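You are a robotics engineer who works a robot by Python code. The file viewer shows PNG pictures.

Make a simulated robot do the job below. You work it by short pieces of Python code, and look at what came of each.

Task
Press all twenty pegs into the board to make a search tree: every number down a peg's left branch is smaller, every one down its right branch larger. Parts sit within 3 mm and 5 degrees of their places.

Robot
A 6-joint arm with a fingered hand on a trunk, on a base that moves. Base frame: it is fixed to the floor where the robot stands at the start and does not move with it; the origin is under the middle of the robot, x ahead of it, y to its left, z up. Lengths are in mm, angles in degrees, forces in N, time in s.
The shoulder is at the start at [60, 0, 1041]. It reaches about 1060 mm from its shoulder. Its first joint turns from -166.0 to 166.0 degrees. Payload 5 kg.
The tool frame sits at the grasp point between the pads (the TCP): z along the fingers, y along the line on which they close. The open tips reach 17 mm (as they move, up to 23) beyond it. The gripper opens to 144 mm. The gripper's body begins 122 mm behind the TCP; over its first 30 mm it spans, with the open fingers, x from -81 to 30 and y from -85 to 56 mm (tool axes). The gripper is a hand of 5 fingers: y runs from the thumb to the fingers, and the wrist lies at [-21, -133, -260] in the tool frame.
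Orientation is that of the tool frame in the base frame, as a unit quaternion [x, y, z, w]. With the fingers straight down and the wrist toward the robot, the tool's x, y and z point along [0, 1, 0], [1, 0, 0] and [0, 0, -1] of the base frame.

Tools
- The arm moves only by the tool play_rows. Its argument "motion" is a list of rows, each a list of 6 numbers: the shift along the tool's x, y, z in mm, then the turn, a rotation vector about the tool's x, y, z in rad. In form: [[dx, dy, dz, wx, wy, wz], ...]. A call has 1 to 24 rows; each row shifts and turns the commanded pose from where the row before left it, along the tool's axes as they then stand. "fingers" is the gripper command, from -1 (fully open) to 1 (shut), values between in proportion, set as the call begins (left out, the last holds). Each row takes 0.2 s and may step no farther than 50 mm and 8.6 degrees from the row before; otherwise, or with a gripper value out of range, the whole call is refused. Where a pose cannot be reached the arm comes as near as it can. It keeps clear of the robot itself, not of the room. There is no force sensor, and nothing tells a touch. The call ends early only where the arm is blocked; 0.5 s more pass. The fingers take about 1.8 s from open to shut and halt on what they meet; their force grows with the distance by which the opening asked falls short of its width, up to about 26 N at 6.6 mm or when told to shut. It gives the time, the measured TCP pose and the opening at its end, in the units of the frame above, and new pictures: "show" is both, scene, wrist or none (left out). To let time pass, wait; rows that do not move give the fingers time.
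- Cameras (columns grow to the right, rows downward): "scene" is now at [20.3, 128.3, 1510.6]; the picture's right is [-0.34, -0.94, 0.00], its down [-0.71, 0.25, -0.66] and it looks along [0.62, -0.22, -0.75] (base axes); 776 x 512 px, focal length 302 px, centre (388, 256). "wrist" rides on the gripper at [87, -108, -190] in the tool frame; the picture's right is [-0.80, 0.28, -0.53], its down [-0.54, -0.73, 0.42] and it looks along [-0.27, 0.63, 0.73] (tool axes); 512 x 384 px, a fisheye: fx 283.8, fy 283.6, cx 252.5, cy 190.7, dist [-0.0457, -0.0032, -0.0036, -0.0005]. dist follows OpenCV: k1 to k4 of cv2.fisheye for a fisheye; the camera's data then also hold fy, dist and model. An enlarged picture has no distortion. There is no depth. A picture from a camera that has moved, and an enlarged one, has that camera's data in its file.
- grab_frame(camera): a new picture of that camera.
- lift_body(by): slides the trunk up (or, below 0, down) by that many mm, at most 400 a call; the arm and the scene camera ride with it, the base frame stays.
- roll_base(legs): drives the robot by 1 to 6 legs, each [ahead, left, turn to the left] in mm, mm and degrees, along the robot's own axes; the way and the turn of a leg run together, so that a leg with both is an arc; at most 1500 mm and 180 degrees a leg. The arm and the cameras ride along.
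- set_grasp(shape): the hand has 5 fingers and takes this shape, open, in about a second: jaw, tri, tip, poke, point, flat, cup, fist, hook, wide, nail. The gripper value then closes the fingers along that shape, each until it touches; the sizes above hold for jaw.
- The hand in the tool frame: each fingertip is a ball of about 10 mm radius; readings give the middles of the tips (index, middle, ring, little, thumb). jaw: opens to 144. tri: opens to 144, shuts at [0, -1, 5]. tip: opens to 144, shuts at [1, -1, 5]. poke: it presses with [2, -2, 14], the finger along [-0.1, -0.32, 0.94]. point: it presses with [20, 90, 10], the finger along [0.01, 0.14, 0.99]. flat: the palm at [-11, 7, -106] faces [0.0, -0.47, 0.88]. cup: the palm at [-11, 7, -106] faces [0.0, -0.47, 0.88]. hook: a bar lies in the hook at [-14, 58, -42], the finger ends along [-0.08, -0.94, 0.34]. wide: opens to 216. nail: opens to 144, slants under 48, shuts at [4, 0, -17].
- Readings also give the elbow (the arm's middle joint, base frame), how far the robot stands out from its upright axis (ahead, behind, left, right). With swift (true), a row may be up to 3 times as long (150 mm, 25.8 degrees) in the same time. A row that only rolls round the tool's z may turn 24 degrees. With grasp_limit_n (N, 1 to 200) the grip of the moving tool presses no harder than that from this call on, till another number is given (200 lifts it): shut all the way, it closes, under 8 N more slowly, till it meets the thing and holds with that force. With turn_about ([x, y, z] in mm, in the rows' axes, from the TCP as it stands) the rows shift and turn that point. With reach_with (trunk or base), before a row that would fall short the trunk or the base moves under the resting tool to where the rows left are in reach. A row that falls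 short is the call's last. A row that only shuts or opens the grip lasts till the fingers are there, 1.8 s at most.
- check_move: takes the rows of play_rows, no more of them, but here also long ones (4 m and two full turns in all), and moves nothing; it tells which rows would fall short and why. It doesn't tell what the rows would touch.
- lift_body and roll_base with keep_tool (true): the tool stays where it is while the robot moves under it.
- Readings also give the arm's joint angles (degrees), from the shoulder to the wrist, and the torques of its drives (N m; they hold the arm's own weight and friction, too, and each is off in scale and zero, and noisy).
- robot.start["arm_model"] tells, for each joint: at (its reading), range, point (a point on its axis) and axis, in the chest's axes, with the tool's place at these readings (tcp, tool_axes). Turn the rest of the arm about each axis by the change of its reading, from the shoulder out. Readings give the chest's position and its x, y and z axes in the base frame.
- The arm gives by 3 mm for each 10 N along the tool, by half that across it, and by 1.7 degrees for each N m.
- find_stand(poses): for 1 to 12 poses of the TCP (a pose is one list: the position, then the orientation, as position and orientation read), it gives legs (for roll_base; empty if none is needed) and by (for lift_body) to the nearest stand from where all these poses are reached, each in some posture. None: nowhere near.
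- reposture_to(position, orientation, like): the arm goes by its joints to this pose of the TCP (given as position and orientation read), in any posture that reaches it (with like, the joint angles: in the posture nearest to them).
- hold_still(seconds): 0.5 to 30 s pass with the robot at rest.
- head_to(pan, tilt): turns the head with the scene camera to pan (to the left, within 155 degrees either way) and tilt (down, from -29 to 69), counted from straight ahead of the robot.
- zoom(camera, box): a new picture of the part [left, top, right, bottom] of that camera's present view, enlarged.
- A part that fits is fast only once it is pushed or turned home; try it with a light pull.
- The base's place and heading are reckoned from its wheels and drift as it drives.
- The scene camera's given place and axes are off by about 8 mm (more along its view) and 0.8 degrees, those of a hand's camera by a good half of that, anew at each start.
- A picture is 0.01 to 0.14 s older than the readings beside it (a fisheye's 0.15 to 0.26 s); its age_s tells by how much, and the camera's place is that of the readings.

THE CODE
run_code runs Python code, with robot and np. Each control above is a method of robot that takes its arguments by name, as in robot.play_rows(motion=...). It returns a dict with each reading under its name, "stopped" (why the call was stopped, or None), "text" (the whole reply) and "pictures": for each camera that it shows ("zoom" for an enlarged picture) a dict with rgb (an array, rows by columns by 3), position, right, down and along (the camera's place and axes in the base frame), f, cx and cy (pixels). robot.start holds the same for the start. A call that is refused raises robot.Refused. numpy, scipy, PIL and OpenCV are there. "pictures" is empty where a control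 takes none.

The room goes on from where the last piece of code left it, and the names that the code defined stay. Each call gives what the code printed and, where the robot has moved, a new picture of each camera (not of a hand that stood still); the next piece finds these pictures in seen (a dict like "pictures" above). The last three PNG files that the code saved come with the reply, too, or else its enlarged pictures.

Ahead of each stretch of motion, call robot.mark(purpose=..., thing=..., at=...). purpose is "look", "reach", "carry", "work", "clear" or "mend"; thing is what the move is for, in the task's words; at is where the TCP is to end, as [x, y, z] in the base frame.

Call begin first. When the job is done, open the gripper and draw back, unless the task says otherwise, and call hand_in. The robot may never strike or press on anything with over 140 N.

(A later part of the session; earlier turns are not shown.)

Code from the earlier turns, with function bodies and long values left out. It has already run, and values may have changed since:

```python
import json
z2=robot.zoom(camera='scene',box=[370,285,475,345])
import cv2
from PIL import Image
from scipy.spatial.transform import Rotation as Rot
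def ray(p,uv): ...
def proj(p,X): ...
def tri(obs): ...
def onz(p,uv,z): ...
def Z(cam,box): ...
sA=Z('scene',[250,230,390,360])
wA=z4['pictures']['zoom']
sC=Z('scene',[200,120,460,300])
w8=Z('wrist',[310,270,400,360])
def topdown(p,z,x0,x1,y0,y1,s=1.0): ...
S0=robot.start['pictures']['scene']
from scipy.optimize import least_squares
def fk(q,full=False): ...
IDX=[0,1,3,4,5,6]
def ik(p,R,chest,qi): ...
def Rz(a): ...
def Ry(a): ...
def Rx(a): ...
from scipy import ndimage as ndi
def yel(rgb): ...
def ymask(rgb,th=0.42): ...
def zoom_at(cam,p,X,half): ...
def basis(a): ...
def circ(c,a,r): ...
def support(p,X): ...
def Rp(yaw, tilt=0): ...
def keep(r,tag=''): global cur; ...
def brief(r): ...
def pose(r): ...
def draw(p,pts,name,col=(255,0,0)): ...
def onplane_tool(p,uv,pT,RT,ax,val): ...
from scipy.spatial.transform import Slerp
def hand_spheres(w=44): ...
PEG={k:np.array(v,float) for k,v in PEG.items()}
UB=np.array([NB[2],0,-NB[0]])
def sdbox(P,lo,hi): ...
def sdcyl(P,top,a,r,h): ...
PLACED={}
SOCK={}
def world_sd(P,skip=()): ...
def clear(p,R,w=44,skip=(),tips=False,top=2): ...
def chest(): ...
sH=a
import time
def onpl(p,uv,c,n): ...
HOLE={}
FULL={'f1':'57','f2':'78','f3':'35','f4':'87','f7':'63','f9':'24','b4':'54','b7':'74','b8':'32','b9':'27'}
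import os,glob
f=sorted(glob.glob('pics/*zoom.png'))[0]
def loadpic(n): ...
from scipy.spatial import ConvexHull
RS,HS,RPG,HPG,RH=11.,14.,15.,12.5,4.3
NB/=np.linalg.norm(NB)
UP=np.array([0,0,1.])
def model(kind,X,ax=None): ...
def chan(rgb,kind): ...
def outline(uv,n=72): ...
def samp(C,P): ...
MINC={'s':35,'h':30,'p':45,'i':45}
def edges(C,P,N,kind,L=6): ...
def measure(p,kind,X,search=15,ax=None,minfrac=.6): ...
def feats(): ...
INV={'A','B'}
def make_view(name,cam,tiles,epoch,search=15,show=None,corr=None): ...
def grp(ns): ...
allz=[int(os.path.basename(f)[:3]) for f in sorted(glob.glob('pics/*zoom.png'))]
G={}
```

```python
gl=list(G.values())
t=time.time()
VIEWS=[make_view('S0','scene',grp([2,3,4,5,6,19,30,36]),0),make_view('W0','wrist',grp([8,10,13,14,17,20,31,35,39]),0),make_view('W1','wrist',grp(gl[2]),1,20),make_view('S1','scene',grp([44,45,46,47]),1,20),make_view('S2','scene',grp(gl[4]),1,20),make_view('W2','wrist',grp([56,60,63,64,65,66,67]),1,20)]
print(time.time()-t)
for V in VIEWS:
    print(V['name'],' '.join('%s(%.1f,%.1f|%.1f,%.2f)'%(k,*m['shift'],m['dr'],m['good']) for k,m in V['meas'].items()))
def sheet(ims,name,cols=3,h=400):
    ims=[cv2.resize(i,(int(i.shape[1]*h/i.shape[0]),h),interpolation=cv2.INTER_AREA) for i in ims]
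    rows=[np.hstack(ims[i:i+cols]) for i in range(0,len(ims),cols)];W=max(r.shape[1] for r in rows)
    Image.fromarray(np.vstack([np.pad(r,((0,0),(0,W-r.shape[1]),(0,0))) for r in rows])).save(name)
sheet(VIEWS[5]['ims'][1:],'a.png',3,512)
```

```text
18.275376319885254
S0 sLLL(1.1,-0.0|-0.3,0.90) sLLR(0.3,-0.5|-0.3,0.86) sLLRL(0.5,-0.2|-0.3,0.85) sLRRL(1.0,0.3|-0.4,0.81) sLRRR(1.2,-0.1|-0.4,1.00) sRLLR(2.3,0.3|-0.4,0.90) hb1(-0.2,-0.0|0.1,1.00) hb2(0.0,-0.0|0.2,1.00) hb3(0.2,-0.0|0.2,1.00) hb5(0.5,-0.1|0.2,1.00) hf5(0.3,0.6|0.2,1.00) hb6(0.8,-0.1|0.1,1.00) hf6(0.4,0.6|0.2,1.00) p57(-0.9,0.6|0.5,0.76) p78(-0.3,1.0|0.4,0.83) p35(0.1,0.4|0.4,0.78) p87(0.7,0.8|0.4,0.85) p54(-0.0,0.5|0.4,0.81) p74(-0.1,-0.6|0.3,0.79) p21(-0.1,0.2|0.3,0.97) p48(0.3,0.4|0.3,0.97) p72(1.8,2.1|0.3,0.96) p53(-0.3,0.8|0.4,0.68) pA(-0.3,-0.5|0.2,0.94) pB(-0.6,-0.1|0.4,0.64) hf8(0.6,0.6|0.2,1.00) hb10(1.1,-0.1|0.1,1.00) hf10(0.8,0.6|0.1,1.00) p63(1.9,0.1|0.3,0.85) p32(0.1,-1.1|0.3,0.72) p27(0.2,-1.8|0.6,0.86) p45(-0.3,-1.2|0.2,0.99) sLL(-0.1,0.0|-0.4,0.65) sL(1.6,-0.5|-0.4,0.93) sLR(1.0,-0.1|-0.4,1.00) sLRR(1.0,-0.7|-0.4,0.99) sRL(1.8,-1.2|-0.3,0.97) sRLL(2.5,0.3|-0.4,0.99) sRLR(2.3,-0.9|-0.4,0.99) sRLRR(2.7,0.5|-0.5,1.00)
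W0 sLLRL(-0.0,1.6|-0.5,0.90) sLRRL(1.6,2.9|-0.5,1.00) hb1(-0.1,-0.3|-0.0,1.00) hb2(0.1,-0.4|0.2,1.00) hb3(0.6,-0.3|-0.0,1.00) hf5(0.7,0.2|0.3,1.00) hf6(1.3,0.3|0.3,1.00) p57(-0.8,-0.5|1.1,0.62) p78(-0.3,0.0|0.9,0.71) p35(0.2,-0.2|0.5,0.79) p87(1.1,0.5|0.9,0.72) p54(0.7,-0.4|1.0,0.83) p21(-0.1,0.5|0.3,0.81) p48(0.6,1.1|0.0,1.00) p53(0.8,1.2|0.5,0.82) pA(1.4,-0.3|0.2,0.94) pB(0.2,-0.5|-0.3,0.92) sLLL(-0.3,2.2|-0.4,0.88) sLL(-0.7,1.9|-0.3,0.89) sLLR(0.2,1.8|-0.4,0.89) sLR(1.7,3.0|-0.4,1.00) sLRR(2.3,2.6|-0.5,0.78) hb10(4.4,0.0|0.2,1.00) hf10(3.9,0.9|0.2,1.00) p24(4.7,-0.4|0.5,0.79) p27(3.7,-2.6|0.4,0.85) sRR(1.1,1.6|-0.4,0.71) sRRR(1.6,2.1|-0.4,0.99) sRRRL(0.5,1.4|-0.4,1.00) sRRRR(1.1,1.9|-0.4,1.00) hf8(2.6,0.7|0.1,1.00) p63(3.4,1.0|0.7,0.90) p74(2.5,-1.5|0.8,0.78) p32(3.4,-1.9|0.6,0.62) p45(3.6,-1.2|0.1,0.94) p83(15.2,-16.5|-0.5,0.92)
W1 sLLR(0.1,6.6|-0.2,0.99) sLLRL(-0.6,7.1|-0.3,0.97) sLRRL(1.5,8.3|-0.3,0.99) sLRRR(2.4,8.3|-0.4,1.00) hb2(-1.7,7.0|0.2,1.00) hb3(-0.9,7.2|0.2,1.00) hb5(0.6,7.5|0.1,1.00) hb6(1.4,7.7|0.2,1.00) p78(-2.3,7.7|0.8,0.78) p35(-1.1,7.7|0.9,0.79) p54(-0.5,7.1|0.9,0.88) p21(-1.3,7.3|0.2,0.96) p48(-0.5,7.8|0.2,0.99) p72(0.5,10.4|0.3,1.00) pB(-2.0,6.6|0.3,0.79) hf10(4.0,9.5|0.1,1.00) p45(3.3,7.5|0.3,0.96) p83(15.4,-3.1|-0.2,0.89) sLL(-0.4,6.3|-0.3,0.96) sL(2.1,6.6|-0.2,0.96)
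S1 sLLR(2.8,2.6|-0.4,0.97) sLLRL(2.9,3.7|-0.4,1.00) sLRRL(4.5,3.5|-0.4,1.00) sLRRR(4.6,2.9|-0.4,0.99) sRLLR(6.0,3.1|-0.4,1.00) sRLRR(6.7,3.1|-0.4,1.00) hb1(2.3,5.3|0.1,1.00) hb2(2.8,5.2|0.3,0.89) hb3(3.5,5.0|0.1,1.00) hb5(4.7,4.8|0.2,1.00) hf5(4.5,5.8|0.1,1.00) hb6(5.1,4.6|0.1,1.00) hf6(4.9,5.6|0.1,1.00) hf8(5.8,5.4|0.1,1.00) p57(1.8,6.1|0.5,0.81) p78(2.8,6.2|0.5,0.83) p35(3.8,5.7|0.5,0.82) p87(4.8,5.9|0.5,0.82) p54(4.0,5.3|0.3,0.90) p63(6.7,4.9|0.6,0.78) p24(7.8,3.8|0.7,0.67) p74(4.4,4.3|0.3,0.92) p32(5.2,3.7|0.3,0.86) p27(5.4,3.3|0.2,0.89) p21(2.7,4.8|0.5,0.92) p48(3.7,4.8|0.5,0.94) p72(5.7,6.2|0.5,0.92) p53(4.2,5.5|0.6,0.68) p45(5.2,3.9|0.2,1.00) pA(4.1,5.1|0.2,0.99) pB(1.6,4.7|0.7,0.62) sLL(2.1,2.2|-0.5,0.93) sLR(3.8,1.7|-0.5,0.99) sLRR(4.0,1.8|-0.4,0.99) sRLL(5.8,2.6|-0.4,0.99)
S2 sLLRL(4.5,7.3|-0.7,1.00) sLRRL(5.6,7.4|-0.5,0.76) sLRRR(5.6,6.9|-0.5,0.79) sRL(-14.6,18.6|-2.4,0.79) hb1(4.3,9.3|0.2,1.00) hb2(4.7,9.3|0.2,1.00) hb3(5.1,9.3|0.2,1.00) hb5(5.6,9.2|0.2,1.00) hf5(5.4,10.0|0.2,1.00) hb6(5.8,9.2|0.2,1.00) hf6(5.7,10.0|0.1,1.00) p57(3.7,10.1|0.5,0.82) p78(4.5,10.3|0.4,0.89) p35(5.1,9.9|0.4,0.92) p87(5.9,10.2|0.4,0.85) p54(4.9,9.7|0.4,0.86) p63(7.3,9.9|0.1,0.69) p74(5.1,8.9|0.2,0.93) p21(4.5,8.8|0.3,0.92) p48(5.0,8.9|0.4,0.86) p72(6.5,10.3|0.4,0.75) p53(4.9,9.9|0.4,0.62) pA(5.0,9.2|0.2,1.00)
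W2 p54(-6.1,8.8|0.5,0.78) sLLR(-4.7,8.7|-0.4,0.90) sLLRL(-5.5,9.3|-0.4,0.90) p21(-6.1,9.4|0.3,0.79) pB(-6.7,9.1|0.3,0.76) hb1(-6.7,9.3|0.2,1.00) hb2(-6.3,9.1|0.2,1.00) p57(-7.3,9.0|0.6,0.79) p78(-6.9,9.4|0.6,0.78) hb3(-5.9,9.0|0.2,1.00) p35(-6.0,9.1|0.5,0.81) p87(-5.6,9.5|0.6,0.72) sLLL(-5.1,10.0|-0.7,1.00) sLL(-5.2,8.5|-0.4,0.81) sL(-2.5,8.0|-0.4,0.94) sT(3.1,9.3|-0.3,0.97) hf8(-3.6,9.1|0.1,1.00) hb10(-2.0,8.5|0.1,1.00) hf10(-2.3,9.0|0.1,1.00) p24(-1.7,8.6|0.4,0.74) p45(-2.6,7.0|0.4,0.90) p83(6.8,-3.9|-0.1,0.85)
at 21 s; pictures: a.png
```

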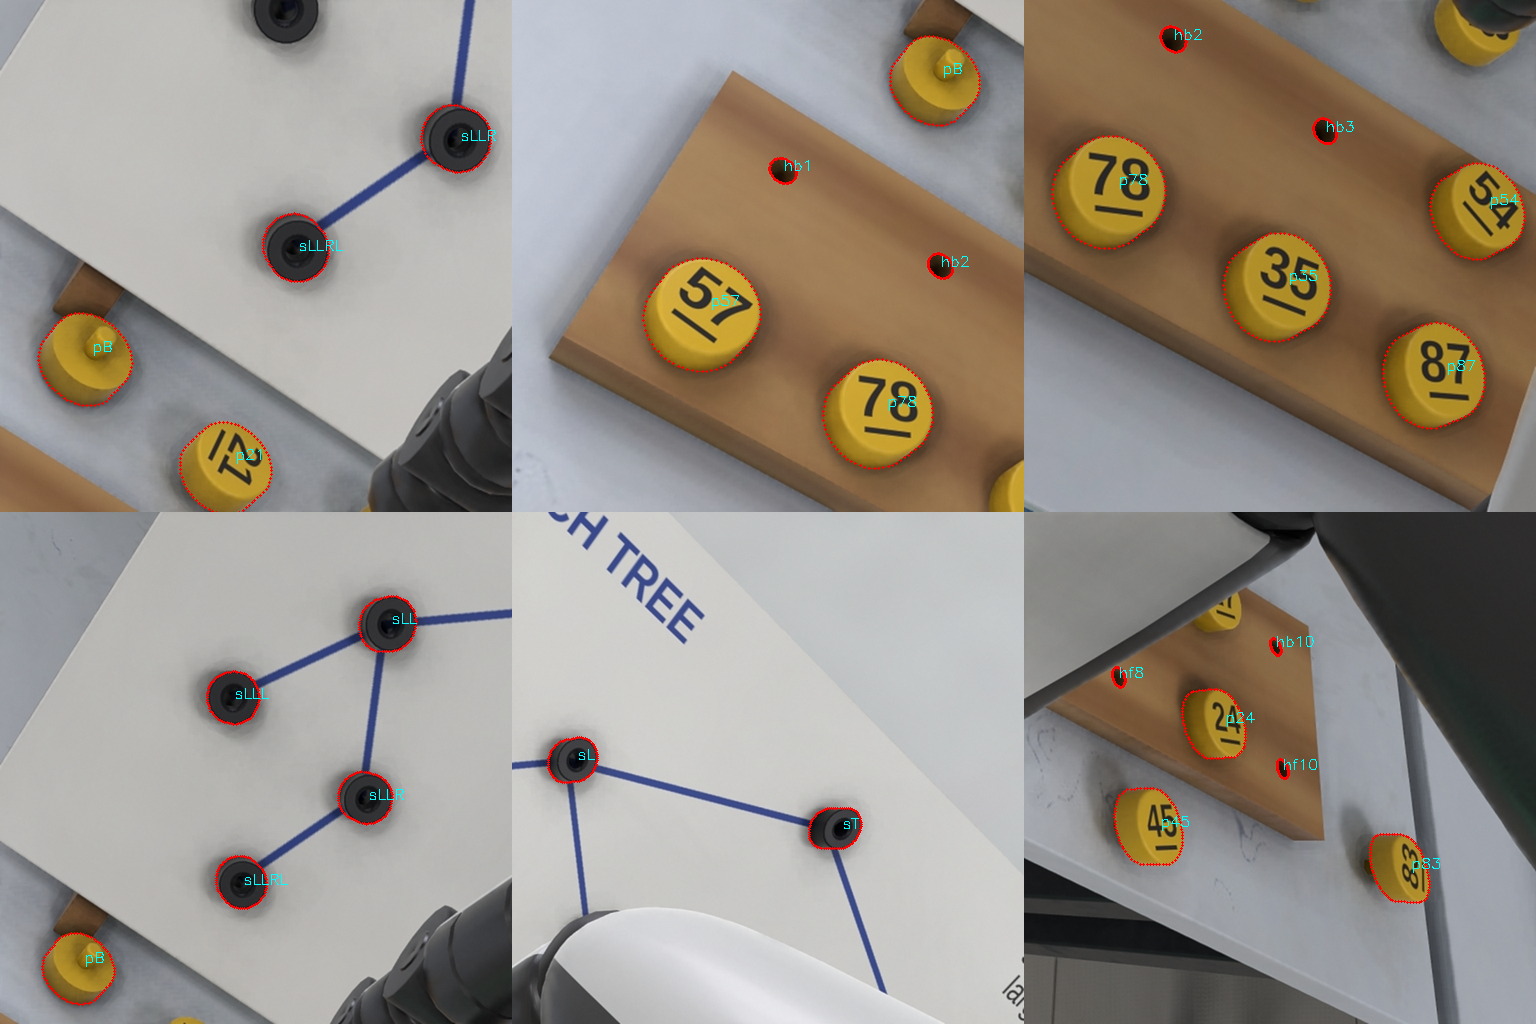

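```python
def chan(rgb,kind):
    f=cv2.GaussianBlur(rgb.astype(np.float32),(0,0),0.8)
    if kind=='s': return -f.max(2)
    if kind=='h': return -f[...,0]
    return f[...,1]-f[...,2]
MINC={'s':35,'h':30,'p':25,'i':25}
RS,RH,HPG=10.6,4.5,13.
CAL={'wrist':np.zeros(6),'scene':np.zeros(6)};EP={}
def campose(V,cal=None,ep=None,own=None):
    cal=CAL[V['cam']] if cal is None else cal
    ep=EP.get(V['epoch'],np.zeros(3)) if ep is None else ep
    p=V['pos']+V['R']@cal[:3];R=V['R']@Rot.from_rotvec(np.radians(cal[3:])).as_matrix()
    if own is not None:p=p+own[:3];R=Rot.from_rotvec(np.radians(own[3:])).as_matrix()@R
    if np.any(ep):Q=Rz(ep[2]);p=Q@p+[ep[0],ep[1],0];R=Q@R
    return p,R
def corr(V):
    p,R=campose(V,own=V.get('own'));return dict(position=p,right=R[:,0],down=R[:,1],along=R[:,2])
CUR_EP=1
def bundle(views,verbose=True,sig_own=(0.7,0.1)):
    global NB,UB
    keys=sorted({k for V in views for k in V['meas']});F=feats()
    X0=np.array([FEAT0[k] for k in keys]);ki={k:i for i,k in enumerate(keys)};nv=len(views);eps=sorted({V['epoch'] for V in views}-{CUR_EP})
    sk=[ki[k] for k in keys if k[0]=='s'];hk=[ki[k] for k in keys if k[0]=='h']
    rk=[ki[k] for k in keys if k[0]=='p' and k[1:] in RACKP];lk=[ki[k] for k in keys if k[0]=='p' and k[1:] in LOOSE]
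    obs=[(np.array([ki[k] for k in V['meas']]),np.array([m['n'] for m in V['meas'].values()]),np.array([.3 if k[0]=='p' else .15 for k in V['meas']])) for V in views]
    def un(x):
        return x[:6],x[6:12],{e:x[12+3*i:15+3*i] for i,e in enumerate(eps)},x[12+3*len(eps):][:6*nv].reshape(nv,6),x[12+3*len(eps)+6*nv:].reshape(-1,3)
    def f(x,det=False):
        cw,cs,ep,own,X=un(x);r=[]
        for V,o,(i,n,s) in zip(views,own,obs):
            p,R=campose(V,cw if V['cam']=='wrist' else cs,ep.get(V['epoch'],np.zeros(3)),o);c=(X[i]-p)@R
            d=np.c_[n,np.ones(len(n))];e=(c[:,:2]-n*c[:,2:])/np.linalg.norm(d,axis=1)[:,None]**.5/s[:,None]
            r.append((e/(1+(e/3)**2)**.25).ravel())
        if det:return r
        r+=[cw[:3]/3.5,cw[3:]/.4,cs[:3]/7,cs[3:]/.7,(own[:,:3]/sig_own[0]).ravel(),(own[:,3:]/sig_own[1]).ravel(),((X-X0)/40).ravel()]
        for e in ep.values():r.append(e/[6,6,.4])
        for g,s in((hk,.1),(rk,.3),(lk,.3)):
            if g:r.append((X[g,2]-X[g,2].mean())/s)
        S=X[sk];A=np.c_[S[:,1:],np.ones(len(S))];r.append((S[:,0]-A@np.linalg.lstsq(A,S[:,0],rcond=None)[0])/.1)
        for lv in range(1,5):
            g=[ki[k] for k in keys if k[0]=='s' and k!='sT' and len(k)==lv+1]
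            if len(g)>1:r.append((X[g,2]-X[g,2].mean())/.15)
        return np.concatenate(r)
    x0=np.r_[CAL['wrist'],CAL['scene'],np.ravel([EP.get(e,np.zeros(3)) for e in eps]),np.ravel([V.get('own',np.zeros(6)) for V in views]),X0.ravel()]
    s=least_squares(f,x0,method='lm' if len(x0)<400 else 'trf',max_nfev=len(x0)*25)
    cw,cs,ep,own,X=un(s.x);CAL['wrist']=cw.copy();CAL['scene']=cs.copy();EP.update(ep)
    for V,o in zip(views,own):V['own']=o.copy()
    for k,x in zip(keys,X):
        FEAT0[k]=x.copy();D={'s':SOCK,'h':HOLE,'p':PEG}[k[0]]
        if k[1:] in D and not(k[0]=='p' and k[1:] in MOVED):D[k[1:]]=x.copy()
    S=X[sk];n=np.linalg.svd(S-S.mean(0))[2][2];NB=n*np.sign(n[2]);UB=np.cross(NB,np.cross(UP,NB));UB/=np.linalg.norm(UB)
    sd=np.sqrt(np.diag(np.linalg.inv(s.jac.T@s.jac)))
    if verbose:
        print('wrist',cw.round(2).tolist(),'+-',sd[:6].round(2).tolist());print('scene',cs.round(2).tolist(),'ep',{k:v.round(2).tolist() for k,v in ep.items()});print('NB',NB.round(4).tolist())
        for V,o,r in zip(views,own,f(s.x,True)):
            e=np.abs(r.reshape(-1,2)).max(1);print(V['name'],len(e),'rms %.2f'%np.sqrt(np.mean(r**2)),o.round(2).tolist(),[k for k,z in zip(V['meas'],e) if z>3])
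    return s
RACKP=set(FULL.values());LOOSE={'21','48','72','53','45','83'};MOVED=set()
PEG['83']=np.array([415.,-392,840])
FEAT0={k:v[1].copy() for k,v in feats().items()}
del VIEWS[4]['meas']['sRL']
bundle(VIEWS)
TIL={'S0':[2,3,4,5,6,19,30,36],'W0':[8,10,13,14,17,20,31,35,39],'W1':gl[2],'S1':[44,45,46,47],'S2':gl[4],'W2':[56,60,63,64,65,66,67]}
def remeasure(V,search=3):
    own=V.get('own');c=corr(V)
    N=make_view(V['name'],V['cam'],grp(TIL[V['name']]),V['epoch'],search,corr=lambda _:c);V['meas']=N['meas'];V['ims']=N['ims']
for V in VIEWS:remeasure(V)
bundle(VIEWS)
for k,v in FEAT0.items():print(k,v,end='; ')
print([ (k,round(m['dr'],1),round(m['good'],2)) for k,m in VIEWS[5]['meas'].items()])
```

```text
wrist [0.4, -2.5, -1.89, 0.24, -0.32, 0.17] +- [2.78, 2.82, 2.81, 0.18, 0.15, 0.22]
scene [1.35, 0.05, -12.13, -0.21, 0.1, -0.24] ep {0: [-1.49, -1.8, 0.03]}
NB [-0.8192, -0.0236, 0.5731]
S0 40 rms 0.38 [-0.39, -0.16, -0.21, 0.02, -0.01, 0.01] []
W0 36 rms 0.43 [0.37, 0.13, -0.57, 0.04, 0.01, -0.01] []
W1 20 rms 0.34 [-0.38, 0.39, -0.32, -0.02, 0.04, 0.05] []
S1 35 rms 0.37 [0.1, 0.1, -0.18, -0.0, 0.01, -0.01] []
S2 22 rms 0.33 [0.2, 0.07, 0.48, -0.02, 0.01, -0.0] []
W2 22 rms 0.40 [0.05, -0.46, 1.0, 0.01, -0.05, -0.03] []
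wrist [-0.21, -1.57, 0.69, 0.19, -0.32, 0.17] +- [2.78, 2.82, 2.81, 0.18, 0.15, 0.22]
scene [2.78, 1.67, -11.47, -0.24, 0.14, -0.23] ep {0: [-0.53, -1.76, 0.02]}
NB [-0.8189, -0.0232, 0.5735]
S0 41 rms 0.28 [-0.33, -0.09, -0.14, -0.0, -0.02, 0.02] []
W0 36 rms 0.37 [0.32, 0.06, -0.48, 0.03, -0.01, -0.01] []
W1 21 rms 0.22 [-0.37, 0.45, -0.08, -0.03, 0.04, 0.05] []
S1 35 rms 0.29 [0.03, -0.06, -0.06, 0.0, -0.0, 0.0] []
S2 22 rms 0.25 [0.21, 0.15, 0.28, -0.0, 0.03, -0.02] []
W2 23 rms 0.31 [0.1, -0.47, 0.56, 0.02, -0.03, -0.04] []
sLLL [637.6 238.5 926.9]; sLL [675.4 202.1 979.4]; sLLR [639.7 163.5 926.9]; sLLRL [602.3 186.4 874.4]; sL [ 714.2  128.  1031.9]; sLR [679.6  51.8 979.4]; sLRR [643.9  13.2 926.8]; sLRRL [606.5  36.2 874.4]; sLRRR [607.9 -11.8 874.4]; sT [ 755.3  -21.  1084.5]; sRL [683.8 -98.4 979.3]; sRLL [646.1 -61.8 926.8]; sRLLR [610.  -86.9 874.4]; sRLR [ 648.2 -136.9  926.8]; sRLRR [ 612.2 -162.   874.4]; sRR [ 688.2 -248.5  979.4]; sRRR [ 652.5 -287.   926.9]; sRRRL [ 615.1 -264.   874.4]; sRRRR [ 616.4 -312.1  874.4]; hb1 [486.6 255.3 812.1]; hb2 [488.4 192.3 812.1]; hb3 [490.1 129.2 812.1]; hb5 [493.7   3.1 812.1]; hf5 [427.7   1.2 812. ]; hb6 [495.5 -60.  812.1]; hf6 [429.4 -61.9 812. ]; hf8 [ 432.9 -188.   812.1]; hb10 [ 502.6 -312.4  812.1]; hf10 [ 436.5 -314.2  812.1]; p57 [420.5 253.5 825.6]; p78 [422.3 190.4 825.6]; p35 [424.1 127.4 825.6]; p87 [425.8  64.3 825.7]; p54 [491.9  66.2 825.7]; p63 [ 431.  -124.9  825.7]; p24 [ 434.7 -251.1  825.6]; p74 [ 497.1 -123.1  825.7]; p32 [ 498.8 -186.2  825.8]; p27 [ 500.8 -249.3  825.7]; p21 [552.2 161.1 819.5]; p48 [572.7  86.9 819.5]; p72 [548.8  -8.7 819.5]; p53 [382.1 -63.9 819.5]; p45 [ 371.4 -212.2  819.5]; p83 [ 420.7 -409.4  819.5]; pA [348.   -7.2 807.9]; pB [568.3 224.  806.5]; [('p54', np.float64(0.8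), np.float64(1.0)), ('p48', np.float64(0.7), np.float64(0.61)), ('sLLR', np.float64(0.3), np.float64(0.9)), ('sLLRL', np.float64(0.3), np.float64(0.89)), ('p21', np.float64(0.8), np.float64(0.83)), ('pB', np.float64(0.9), np.float64(0.97)), ('hb1', np.float64(0.2), np.float64(1.0)), ('hb2', np.float64(0.2), np.float64(1.0)), ('p57', np.float64(0.9), np.float64(1.0)), ('p78', np.float64(0.8), np.float64(1.0)), ('hb3', np.float64(0.1), np.float64(1.0)), ('p35', np.float64(0.8), np.float64(1.0)), ('p87', np.float64(0.8), np.float64(1.0)), ('sLLL', np.float64(0.2), np.float64(1.0)), ('sLL', np.float64(0.3), np.float64(0.79)), ('sL', np.float64(0.3), np.float64(0.97)), ('sT', np.float64(0.2), np.float64(0.97)), ('hf8', np.float64(0.1), np.float64(1.0)), ('hb10', np.float64(0.0), np.float64(1.0)), ('hf10', np.float64(0.1), np.float64(1.0)), ('p24', np.float64(0.8), np.float64(0.89)), ('p45', np.float64(0.8), np.float64(1.0)), ('p83', np.float64(0.8), np.float64(0.99))]
at 21 s; pictures: none, as the robot has not moved
```

```python
VN={V['name']:V for V in VIEWS}
def cp(p,name):
    q=dict(p);q.update(corr(VN[name]));return q
bl=tri([(cp(sA,'S0'),(138,226)),(cp(wA,'W0'),(214,18)),(cp(loadpic(61),'W2'),(73,347)),(cp(loadpic(47),'S1'),(91,296))]);print('BL',bl)
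EY=np.cross(NB,UB);print(EY.round(3).tolist(),UB.round(3).tolist())
print('socket top above board',(SOCK['LLRL']-bl[0])@NB,'up',(SOCK['LLRL']-bl[0])@UB)
print('BR',onpl(cp(w8,'W0'),(185,318),bl[0],NB),'TL',onpl(cp(sC,'S0'),(46,96),bl[0],NB),'TR',onpl(cp(loadpic(59),'W2'),(343,341),bl[0],NB))
s68=cp(loadpic(68),'S2')
print('rack',onz(s68,(77,236),812),onz(s68,(101,433),812),onz(cp(loadpic(67),'W2'),(286,114),812),onz(cp(loadpic(67),'W2'),(299,328),812))
o,d=ray(s68,(116,465));c=onz(s68,(101,433),812);print('rack bottom',o+d*((c-o)[:2]@d[:2])/(d[:2]@d[:2]))
print('table',onz(cp(S0,'S0'),(227,392),794),onz(cp(S0,'S0'),(219,208),794),onz(cp(loadpic(48),'W1'),(272,503),794))
sh=cp(sH,'S2');print('stem foot C',onz(sh,(383,300),794),'72',onz(sh,(531,427),794),PEG['72'],'48',onz(sh,(195,447),794),PEG['48'])
print('foot',onz(cp(loadpic(60),'W2'),(54,309),794),onz(cp(loadpic(47),'S1'),(378,322),794),onz(cp(z2['pictures']['zoom'] if 0 else loadpic(3),'S0'),(396,43),794),onz(cp(loadpic(3),'S0'),(414,39),794))
```

```text
BL (array([583.2, 304. , 826.9]), [0.5, 0.3, 0.3, 0.4])
[-0.028, 1.0, 0.0] [0.573, 0.016, 0.819]
socket top above board 14.354052856041244 up 47.91151095935532
BR [ 602.6 -355.2  827.9] TL [ 788.5  309.2 1120.3] TR [ 807.3 -348.4 1120.4]
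rack [510.9 287.4 812. ] [395.3 284.1 812. ] [ 529.4 -344.8  812. ] [ 412.3 -345.2  812. ]
rack bottom [395.2 284.6 794.2]
table [334.5 395.8 794. ] [1021.   417.4  794. ] [ 353.9 -460.   794. ]
stem foot C [622.8  18.5 794. ] 72 [546.3  -8.6 794. ] [548.8  -8.7 819.5] 48 [570.2  87.3 794. ] [572.7  86.9 819.5]
foot [585.8 242.7 794. ] [585.2 243.  794. ] [ 600.4 -278.2  794. ] [ 599.6 -294.6  794. ]
at 21 s; pictures: none, as the robot has not moved
```

```python
ZT=794.;BT=12.;B0=np.array([583.4,304.,827.3]);RPG=15.8;RS=10.9;HPG=13.5
PEG['C']=np.array([625.3,18.5,819.5])
YAW0=1.62
def world_sd(P,skip=()):
    Q=(P-[395.3,284.1,0])@Rz(YAW0);T=(P-[334.5,395.8,0])@Rz(YAW0)
    D={'table':sdbox(T,[0,-1800,ZT-25],[690,0,ZT]),'rack':sdbox(Q,[0,-631,ZT],[116,0,ZT+18])}
    EY=np.cross(NB,UB);Q=np.stack([(P-B0)@UB,(P-B0)@EY,(P-B0)@NB],1)
    D['board']=sdbox(Q,[0,-660,-BT],[358,0,0])
    for k,v in PEG.items():
        if k not in skip: D[k]=sdcyl(P,v,UP,16,v[2]-ZT) if k not in INV else np.minimum(sdcyl(P,v,UP,16,13.5),sdcyl(P,v+[0,0,12],UP,4,12))
    for k,v in SOCK.items():
        if k not in skip: D['s'+k]=np.minimum(sdcyl(P,v+NB*13.5,NB,16,13.5),sdcyl(P,v,NB,11,14)) if k in PLACED else sdcyl(P,v,NB,11,14)
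    return D
PC=np.array([300.,190.,1044.5]);RC=Rot.from_quat(cur['orientation']).as_matrix()
def ang(A,B):return np.degrees(np.linalg.norm(Rot.from_matrix(A.T@B).as_rotvec()))
def mkpath(wps,p0=None,R0=None,acc=16.):
    # wps: (p,R,speed mm/row,blend mm). Returns poses, one per row; corners are rounded.
    p0=PC if p0 is None else p0;R0=RC if R0 is None else R0
    Ps=[np.array(p0,float)]+[np.array(w[0],float) for w in wps];Rs=[R0]+[w[1] for w in wps];K=46/8.2
    L=[max(np.linalg.norm(Ps[i+1]-Ps[i]),K*ang(Rs[i],Rs[i+1]),1e-3) for i in range(len(wps))];S=np.r_[0,np.cumsum(L)]
    sl=Slerp(S,Rot.from_matrix(Rs));s=np.linspace(0,S[-1],max(int(S[-1]*2),20)+1)
    lin=lambda s:np.stack([np.interp(s,S,np.array(Ps)[:,j]) for j in range(3)],-1)
    P=lin(s);Q=sl(s).as_matrix()
    for i in range(1,len(wps)):
        b=min(wps[i-1][3] if len(wps[i-1])>3 else 20,L[i-1]*.5,L[i]*.5)
        if b<.5:continue
        m=np.abs(s-S[i])<b;t=((s[m]-S[i]+b)/(2*b))[:,None]
        if not m.any():continue
        P[m]=(1-t)**2*lin(S[i]-b)+2*t*(1-t)*Ps[i]+t**2*lin(S[i]+b)
        ra=(Rot.from_matrix(Rs[i]).inv()*sl(S[i]-b)).as_rotvec();rb=(Rot.from_matrix(Rs[i]).inv()*sl(S[i]+b)).as_rotvec()
        Q[m]=(Rot.from_matrix(Rs[i])*Rot.from_rotvec((1-t)**2*ra+t**2*rb)).as_matrix()
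    Qr=Rot.from_matrix(Q);ds=np.maximum(np.linalg.norm(np.diff(P,axis=0),axis=1),K*np.degrees((Qr[:-1].inv()*Qr[1:]).magnitude()))+1e-9
    v=np.array([min(wps[min(np.searchsorted(S,x,'right')-1,len(wps)-1)][2],47.) for x in s]);v[0]=min(v[0],acc/2);v[-1]=min(v[-1],acc/4)
    for i in range(1,len(v)):v[i]=min(v[i],np.sqrt(v[i-1]**2+2*acc*ds[i-1]))
    for i in range(len(v)-2,-1,-1):v[i]=min(v[i],np.sqrt(v[i+1]**2+2*acc*ds[i]))
    T=np.r_[0,np.cumsum(ds/(.5*(v[1:]+v[:-1])))];n=int(np.ceil(T[-1]-1e-6));tt=np.minimum(np.arange(1,n+1)*T[-1]/n,T[-1])
    Rr=Slerp(T,Qr)(tt).as_matrix()
    return [(np.array([np.interp(t,T,P[:,j]) for j in range(3)]),R) for t,R in zip(tt,Rr)]
def torows(poses,p0=None,R0=None):
    p=PC if p0 is None else p0;R=RC if R0 is None else R0;rows=[]
    for q,Q in poses:
        rows.append([*map(float,R.T@(q-p)),*map(float,Rot.from_matrix(R.T@Q).as_rotvec())]);p,R=q,Q
    return rows
def vet(poses,w=44,skip=(),q=None,pr=True,ch=None,tips=False):
    q=np.array(cur['joint angles'],float) if q is None else q;Qs=[q];E=0;worst={}
    for i,(p,R) in enumerate(poses):
        q,e=ik(p,R,chest() if ch is None else ch,q);Qs.append(q);E=max(E,e)
        for d,k,n in clear(p,R,w(i) if callable(w) else w,skip,top=3,tips=tips):
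            if k not in worst or d<worst[k][0]:worst[k]=(d,k,n,i)
    Qs=np.array(Qs);W=sorted(worst.values())[:4]
    if pr:print(len(poses),'rows; ik err %.1f'%E,'max dq',np.abs(np.diff(Qs,axis=0)).max(0)[IDX].round(),'min|J6| %.0f'%np.abs(Qs[:,5]).min(),'end',Qs[-1][IDX].round(),'\n   clear',W)
    return Qs,E,W
def fw(w):return float(np.clip(1-2*w/144,-1,1))
def play(poses,fingers=None,**kw):
    global PC,RC
    n=len(poses);k=int(np.ceil(n/24));m=int(np.ceil(n/k))
    for i in range(0,n,m):
        part=poses[i:i+m];a=dict(kw)
        if fingers is not None and i==0:a['fingers']=fingers
        r=keep(robot.play_rows(motion=torows(part),**a));PC,RC=part[-1][0].copy(),part[-1][1].copy()
        p,R=pose(r);print('t',r['time_s'],'pos',p,'err',p-PC,'ang %.2f'%ang(R,RC),'open',r['opening'],'q',np.array(r['joint angles'])[IDX].round(),'chest z',r['chest position'][2])
        if r['stopped']:print('STOPPED',r['text']);raise RuntimeError('stopped')
    return r
RA=Rp(20,50);GP=np.array([0.7,0,4.])
pA=np.array([*PEG['A'][:2],ZT+11])
P1=mkpath([(pA+[0,0,60]-RA@GP,RA,47)])
vet(P1,w=lambda i:max(50,136-15*i))
print(robot.check_move(motion=torows(P1))['text'])
print('cam',P1[-1][0]+RA@[87,-108,-190])
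```

```text
38 rows; ik err 0.0 max dq [0. 0. 1. 3. 1. 2.] min|J6| 47 end [-23. -12. 136. -93.  47.  32.] 
   clear [(44.2, 'A', 'tip', 37), (55.7, '87', 'idx', 37), (56.4, 'rack', 'idx', 37), (99.0, 'table', 'tip', 0)]
Traceback (most recent call last):
  File "code29", line 69, in <module>
    print(robot.check_move(motion=torows(P1))['text'])
          ~~~~~~~~~~~~~~~~^^^^^^^^^^^^^^^^^^^
Refused: the rows must be a list of 1 to 24 entries
at 21 s; pictures: none, as the robot has not moved
```

```python
_mk=mkpath
def mkpath(wps,p0=None,R0=None,acc=16.):
    return _mk([(w[0],w[1],float(w[2]),*w[3:]) for w in wps],p0,R0,acc)
P1=mkpath([(pA+[0,0,60]-RA@GP,RA,47)])
vet(P1,w=lambda i:max(50,136-15*i))
print(robot.check_move(motion=torows(P1))['text'])
print('cam',P1[-1][0]+RA@[87,-108,-190]);print(np.array(torows(P1)).round(2).tolist())
```

```text
9 rows; ik err 0.0 max dq [ 1.  1.  5. 10.  4.  6.] min|J6| 47 end [-23. -12. 136. -93.  47.  32.] 
   clear [(44.2, 'A', 'tip', 8), (55.7, '87', 'idx', 8), (56.4, 'rack', 'idx', 8), (99.0, 'table', 'tip', 0)]
every row is in reach
fingertips at the last pose, as now bent (base frame): [[424.0, 20.0, 864.0], [328.0, 33.0, 920.0], [324.0, 25.0, 945.0], [324.0, 22.0, 964.0], [270.0, -36.0, 865.0]]
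cam [176.8 147.7 923.6]
[[-9.71, 2.4, 8.85, -0.01, -0.04, -0.02], [-18.52, 4.3, 18.37, -0.02, -0.09, -0.03], [-24.54, 4.94, 28.78, -0.02, -0.12, -0.05], [-22.07, 3.36, 33.26, -0.02, -0.13, -0.05], [-17.72, 1.57, 35.89, -0.02, -0.13, -0.05], [-12.98, -0.05, 37.9, -0.02, -0.13, -0.05], [-7.12, -1.31, 35.11, -0.02, -0.12, -0.04], [-1.89, -1.46, 22.9, -0.01, -0.07, -0.03], [-0.06, -0.78, 9.92, -0.01, -0.03, -0.01]]
at 23 s; pictures: scene, wrist
```

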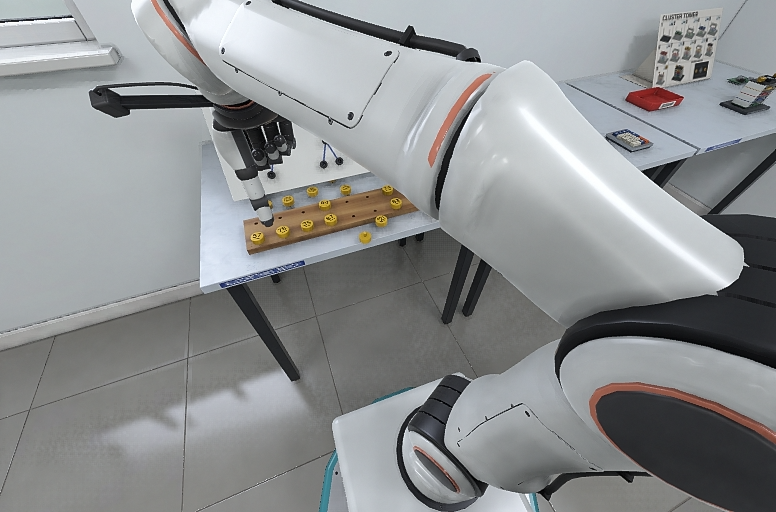

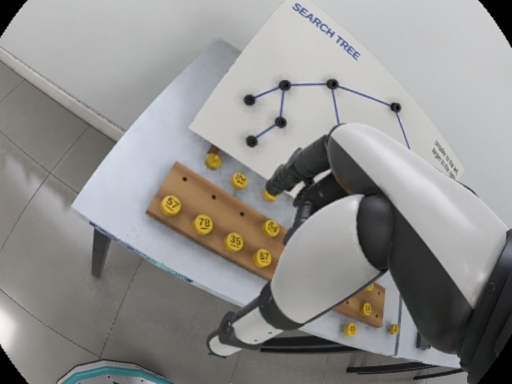

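```python
robot.mark(purpose='reach',thing='peg lying stem up at the front',at=P1[-1][0].round().tolist())
r=play(P1,fingers=fw(50));print(r['fingertips'])
```

```text
t 26.1 pos [348.4  -5.8 866.1] err [ 1.3 -1.1 -2. ] ang 0.42 open 51.2 q [-22. -12. 136. -93.  46.  33.] chest z 893.1
[[-0.3, 34.9, 6.2], [-13.9, -5.4, -67.0], [-34.8, -10.2, -77.7], [-51.8, -12.0, -88.3], [-0.3, -35.5, 4.1]]
at 26 s; pictures: scene, wrist
```

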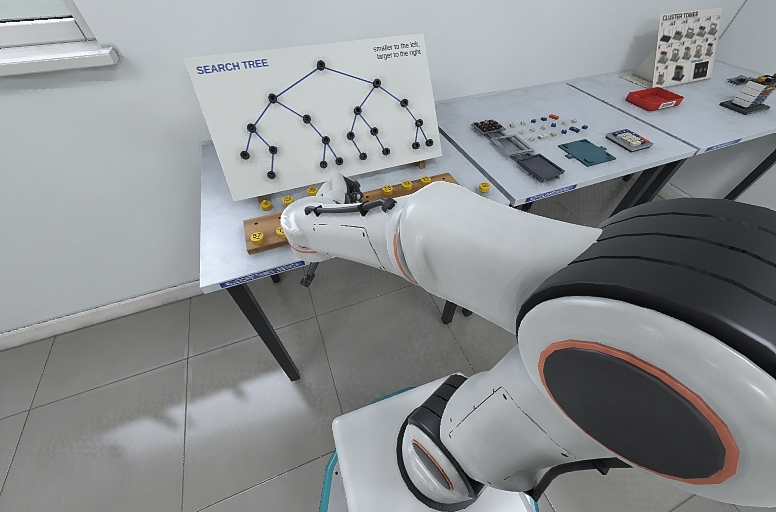

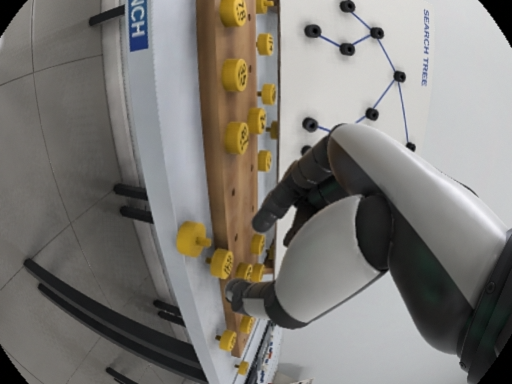

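```python
def lastn():return max(int(os.path.basename(f)[:3]) for f in glob.glob('pics/*zoom.png'))
def ZN(cam,boxes):
    ns=[]
    for b in boxes:Z(cam,b);ns.append(lastn())
    return ns
TIL['W3']=ZN('wrist',[[215,0,295,80],[215,60,295,140],[215,110,295,190],[170,180,280,290],[205,235,295,325],[200,305,280,384],[295,0,415,100],[295,85,425,165]])
TIL['S3']=ZN('scene',[[235,85,345,185],[305,55,445,175],[240,160,340,250],[370,150,500,210]])
ims=[np.rot90(loadpic(n)['rgb']) for n in TIL['W3'][:6]]
sheet(ims,'a.png',3,512)
sheet([loadpic(n)['rgb'] for n in TIL['S3']],'b.png',2,512)
```

```text
at 26 s; pictures: a.png, b.png
```

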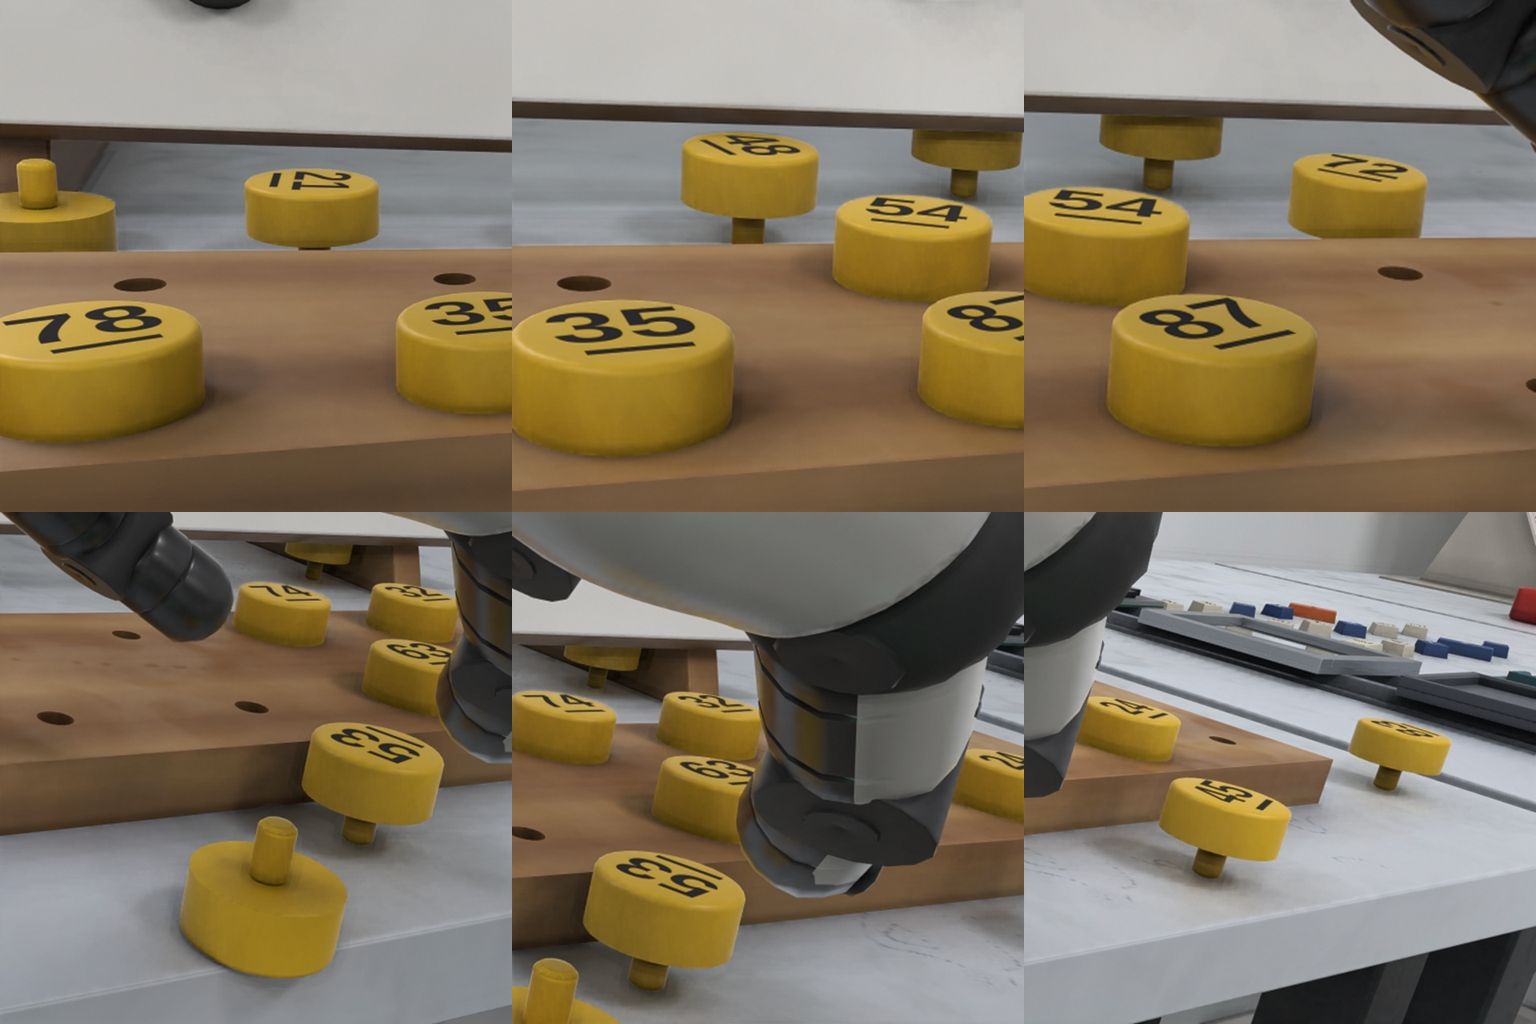

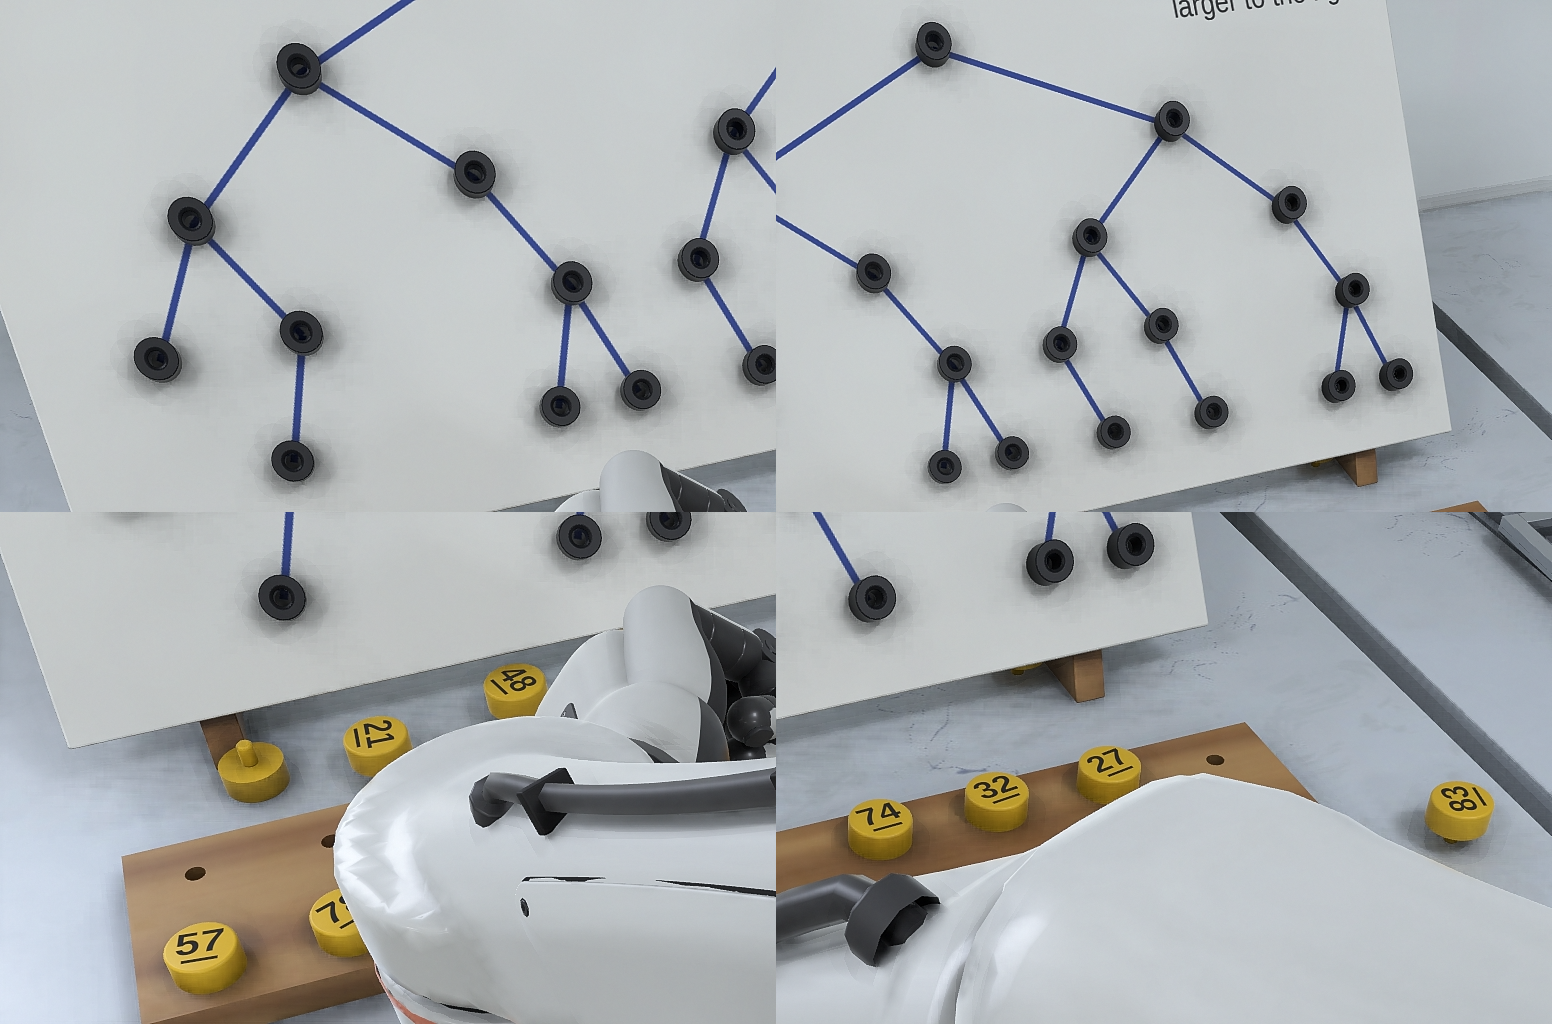

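```python
def addview(name,cam,search=8):
    V=make_view(name,cam,grp(TIL[name]),CUR_EP,search,corr=corr);V['pc']=(PC.copy(),RC.copy());V['tcp']=pose(cur);VIEWS.append(V);VN[name]=V;return V
SOCK['R']=onpl(cp(loadpic(TIL['S3'][1]),'S2'),(396,119),SOCK['T'],NB);FEAT0['sR']=SOCK['R'].copy();print(SOCK['R'])
FEAT0['pC']=PEG['C'].copy()
addview('W3','wrist');addview('S3','scene')
for n in('W3','S3'):print(n,' '.join('%s(%.1f,%.1f|%.1f,%.2f)'%(k,*m['shift'],m['dr'],m['good']) for k,m in VN[n]['meas'].items()))
VN['W3']['meas'].pop('pC',None)
bundle(VIEWS)
for V in VIEWS:remeasure(V);V['meas'].pop('pC',None)
bundle(VIEWS)
for k,v in FEAT0.items():print(k,v,end='; ')
print([ (k,round(float(m['dr']),1),round(float(m['good']),2)) for k,m in VN['W3']['meas'].items()])
sheet([np.rot90(i) for i in VN['W3']['ims'][:6]],'a.png',3,512)
```

```text
[ 722.7 -170.4 1031.8]
W3 hb2(5.6,2.0|0.0,1.00) hb3(5.6,1.5|0.0,1.00) p78(5.7,2.1|-0.1,0.61) p35(5.6,1.7|-0.0,0.74) p21(6.1,1.6|0.0,0.99) p54(5.7,1.1|0.0,0.89) p48(6.0,1.2|0.1,1.00) hb5(5.6,0.8|0.0,1.00) p87(5.6,1.1|-0.0,0.75) p72(6.0,0.8|0.0,0.74) hf5(5.5,0.7|0.0,1.00) hb6(5.6,0.4|0.0,1.00) hf6(5.5,0.3|0.0,1.00) p74(5.6,-0.0|0.0,0.85) p53(5.7,0.1|0.0,0.99) pA(5.6,0.4|-0.1,0.93) p32(5.6,-0.4|0.0,0.64) hf10(5.2,-1.4|0.0,1.00) p45(5.6,-1.2|-0.0,0.97) p83(5.4,-2.2|-0.0,1.00) sLLL(5.5,1.6|-0.1,1.00) sLL(5.5,1.6|-0.1,0.97) sLLR(5.4,1.5|-0.1,0.99) sLLRL(5.5,1.6|-0.0,0.96) sL(5.4,1.3|-0.1,0.97) sLR(5.4,1.0|-0.1,0.97) sLRRL(5.5,0.9|-0.0,1.00) sT(5.2,1.1|-0.1,0.64)
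S3 sLLL(-0.2,-0.0|0.0,1.00) sLL(-0.1,-0.1|0.0,0.93) sLLR(-0.1,-0.2|-0.0,0.94) sLLRL(-0.2,-0.2|-0.0,1.00) sL(-0.2,-0.1|0.0,0.93) sLR(-0.2,-0.1|0.0,0.97) sLRR(-0.2,-0.1|0.0,0.93) sLRRL(-0.1,-0.1|-0.0,1.00) sLRRR(-0.1,-0.1|0.0,1.00) sRL(-0.2,-0.2|0.1,0.97) sRLL(-0.1,-0.1|0.1,0.96) sRLLR(-0.1,-0.1|0.0,1.00) sT(-0.0,-0.1|0.0,0.96) sRLR(-0.1,-0.2|0.0,0.97) sRLRR(-0.1,-0.1|0.0,0.94) sRR(-0.0,-0.2|0.0,0.97) sRRR(0.0,-0.1|0.0,0.93) sRRRL(0.1,-0.2|0.0,0.99) sRRRR(0.1,-0.2|-0.0,1.00) sR(1.8,-0.6|0.0,0.96) hb1(-0.2,-0.0|0.1,1.00) hb2(-0.6,-0.0|-0.1,0.67) p57(-0.2,-0.1|0.1,1.00) p21(-0.2,-0.3|0.0,0.75) p48(-0.5,-0.8|-0.4,0.69) pB(-0.5,-0.5|0.2,0.92) hb10(-0.1,-0.1|0.1,1.00) p74(-0.1,-0.2|0.1,1.00) p32(-0.1,-0.2|0.1,1.00) p27(-0.0,-0.3|-0.0,0.82) p83(0.0,-0.3|0.1,1.00)
wrist [0.06, -5.62, -1.84, 0.28, -0.44, -0.01] +- [1.4, 2.02, 2.37, 0.1, 0.07, 0.1]
scene [1.25, -2.43, -12.96, -0.27, -0.02, -0.42] ep {0: [-0.52, -0.85, 0.01]}
NB [-0.8182, -0.0266, 0.5743]
S0 41 rms 0.29 [-0.37, 0.04, -0.12, -0.0, -0.01, 0.02] []
W0 36 rms 0.38 [0.36, -0.05, -0.49, 0.03, -0.0, 0.01] []
W1 21 rms 0.22 [-0.26, 0.35, -0.07, -0.03, 0.02, 0.05] []
S1 35 rms 0.29 [0.12, 0.03, -0.03, 0.0, -0.0, -0.0] []
S2 22 rms 0.34 [0.18, 0.24, 0.38, -0.0, 0.02, -0.02] []
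W2 23 rms 0.38 [0.23, -0.57, 0.68, 0.01, -0.04, -0.04] []
W3 28 rms 0.23 [-0.3, 0.2, -0.29, 0.0, 0.02, -0.02] []
S3 31 rms 0.43 [0.01, -0.3, -0.13, 0.0, -0.0, 0.01] []
wrist [0.12, -5.82, -1.62, 0.3, -0.44, -0.02] +- [1.4, 2.02, 2.37, 0.1, 0.08, 0.1]
scene [1.39, -2.73, -12.71, -0.27, -0.05, -0.43] ep {0: [-0.51, -0.74, 0.01]}
NB [-0.8183, -0.0269, 0.5742]
S0 41 rms 0.28 [-0.36, 0.0, -0.11, -0.0, -0.01, 0.02] []
W0 36 rms 0.32 [0.35, -0.01, -0.53, 0.03, -0.01, 0.01] []
W1 21 rms 0.20 [-0.28, 0.36, -0.04, -0.02, 0.03, 0.05] []
S1 35 rms 0.28 [0.05, -0.01, -0.06, 0.0, -0.0, -0.0] []
S2 22 rms 0.27 [0.12, 0.23, 0.3, -0.0, 0.02, -0.02] []
W2 23 rms 0.34 [0.19, -0.54, 0.69, 0.02, -0.04, -0.03] []
W3 26 rms 0.17 [-0.21, 0.18, -0.23, -0.0, 0.01, -0.02] []
S3 31 rms 0.32 [0.13, -0.22, -0.03, 0.0, 0.0, 0.01] []
sLLL [639.2 243.1 930.7]; sLL [677.1 206.9 983.1]; sLLR [641.6 168.2 930.7]; sLLRL [604.1 191.  878.3]; sL [ 716.4  133.  1035.6]; sLR [682.1  56.8 983.1]; sLRR [646.5  18.1 930.7]; sLRRL [609.   40.9 878.3]; sLRRR [610.6  -7.1 878.3]; sT [ 758.1  -15.8 1088.1]; sRL [687.  -93.3 983.1]; sRLL [649.  -56.9 930.7]; sRLLR [613.1 -82.1 878.3]; sRLR [ 651.5 -131.9  930.7]; sRLRR [ 615.5 -157.2  878.3]; sRR [ 691.9 -243.3  983.1]; sRRR [ 656.4 -282.   930.7]; sRRRL [ 618.9 -259.2  878.3]; sRRRR [ 620.5 -307.2  878.3]; hb1 [488.1 259.2 816.1]; hb2 [490.2 196.3 816.1]; hb3 [492.2 133.3 816.1]; hb5 [496.4   7.2 816.1]; hf5 [430.4   5.  816.1]; hb6 [498.4 -55.8 816.1]; hf6 [432.5 -58.  816.1]; hf8 [ 436.5 -184.   816.1]; hb10 [ 506.7 -307.9  816.1]; hf10 [ 440.6 -310.1  816.1]; p57 [422.2 257.2 829.8]; p78 [424.2 194.1 829.8]; p35 [426.3 131.2 829.8]; p87 [428.3  68.1 829.8]; p54 [494.3  70.2 829.8]; p63 [ 434.3 -121.   829.9]; p24 [ 438.6 -247.   829.9]; p74 [ 500.3 -118.8  829.9];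 p32 [ 502.4 -181.9  829.9]; p27 [ 504.6 -244.9  829.9]; p21 [554.  165.4 823.8]; p48 [574.8  91.4 823.9]; p72 [551.4  -4.2 823.9]; p53 [385.2 -60.3 823.8]; p45 [ 375.2 -208.4  823.8]; p83 [ 425.3 -405.2  823.8]; pA [351.   -3.8 812. ]; pB [568.8 228.4 811.8]; sR [ 726.2 -167.1 1035.6]; pC [625.3  18.5 819.5]; [('hb2', 0.1, 1.0), ('hb3', 0.1, 1.0), ('p21', 0.2, 0.99), ('p35', 0.2, 0.74), ('p54', 0.2, 0.89), ('p48', 0.2, 1.0), ('hb5', 0.1, 1.0), ('p87', 0.2, 0.74), ('p72', 0.1, 0.74), ('hf5', 0.1, 1.0), ('hb6', 0.1, 1.0), ('hf6', 0.1, 1.0), ('p74', 0.2, 0.85), ('p53', 0.2, 1.0), ('pA', 0.2, 0.93), ('hf10', 0.0, 1.0), ('p45', 0.2, 0.97), ('p83', 0.1, 1.0), ('sLLL', -0.1, 1.0), ('sLL', -0.1, 0.97), ('sLLR', -0.1, 1.0), ('sLLRL', -0.0, 0.97), ('sL', -0.1, 0.97), ('sLR', -0.1, 0.97), ('sLRRL', -0.0, 1.0), ('sT', -0.1, 0.64)]
at 26 s; pictures: a.png
```

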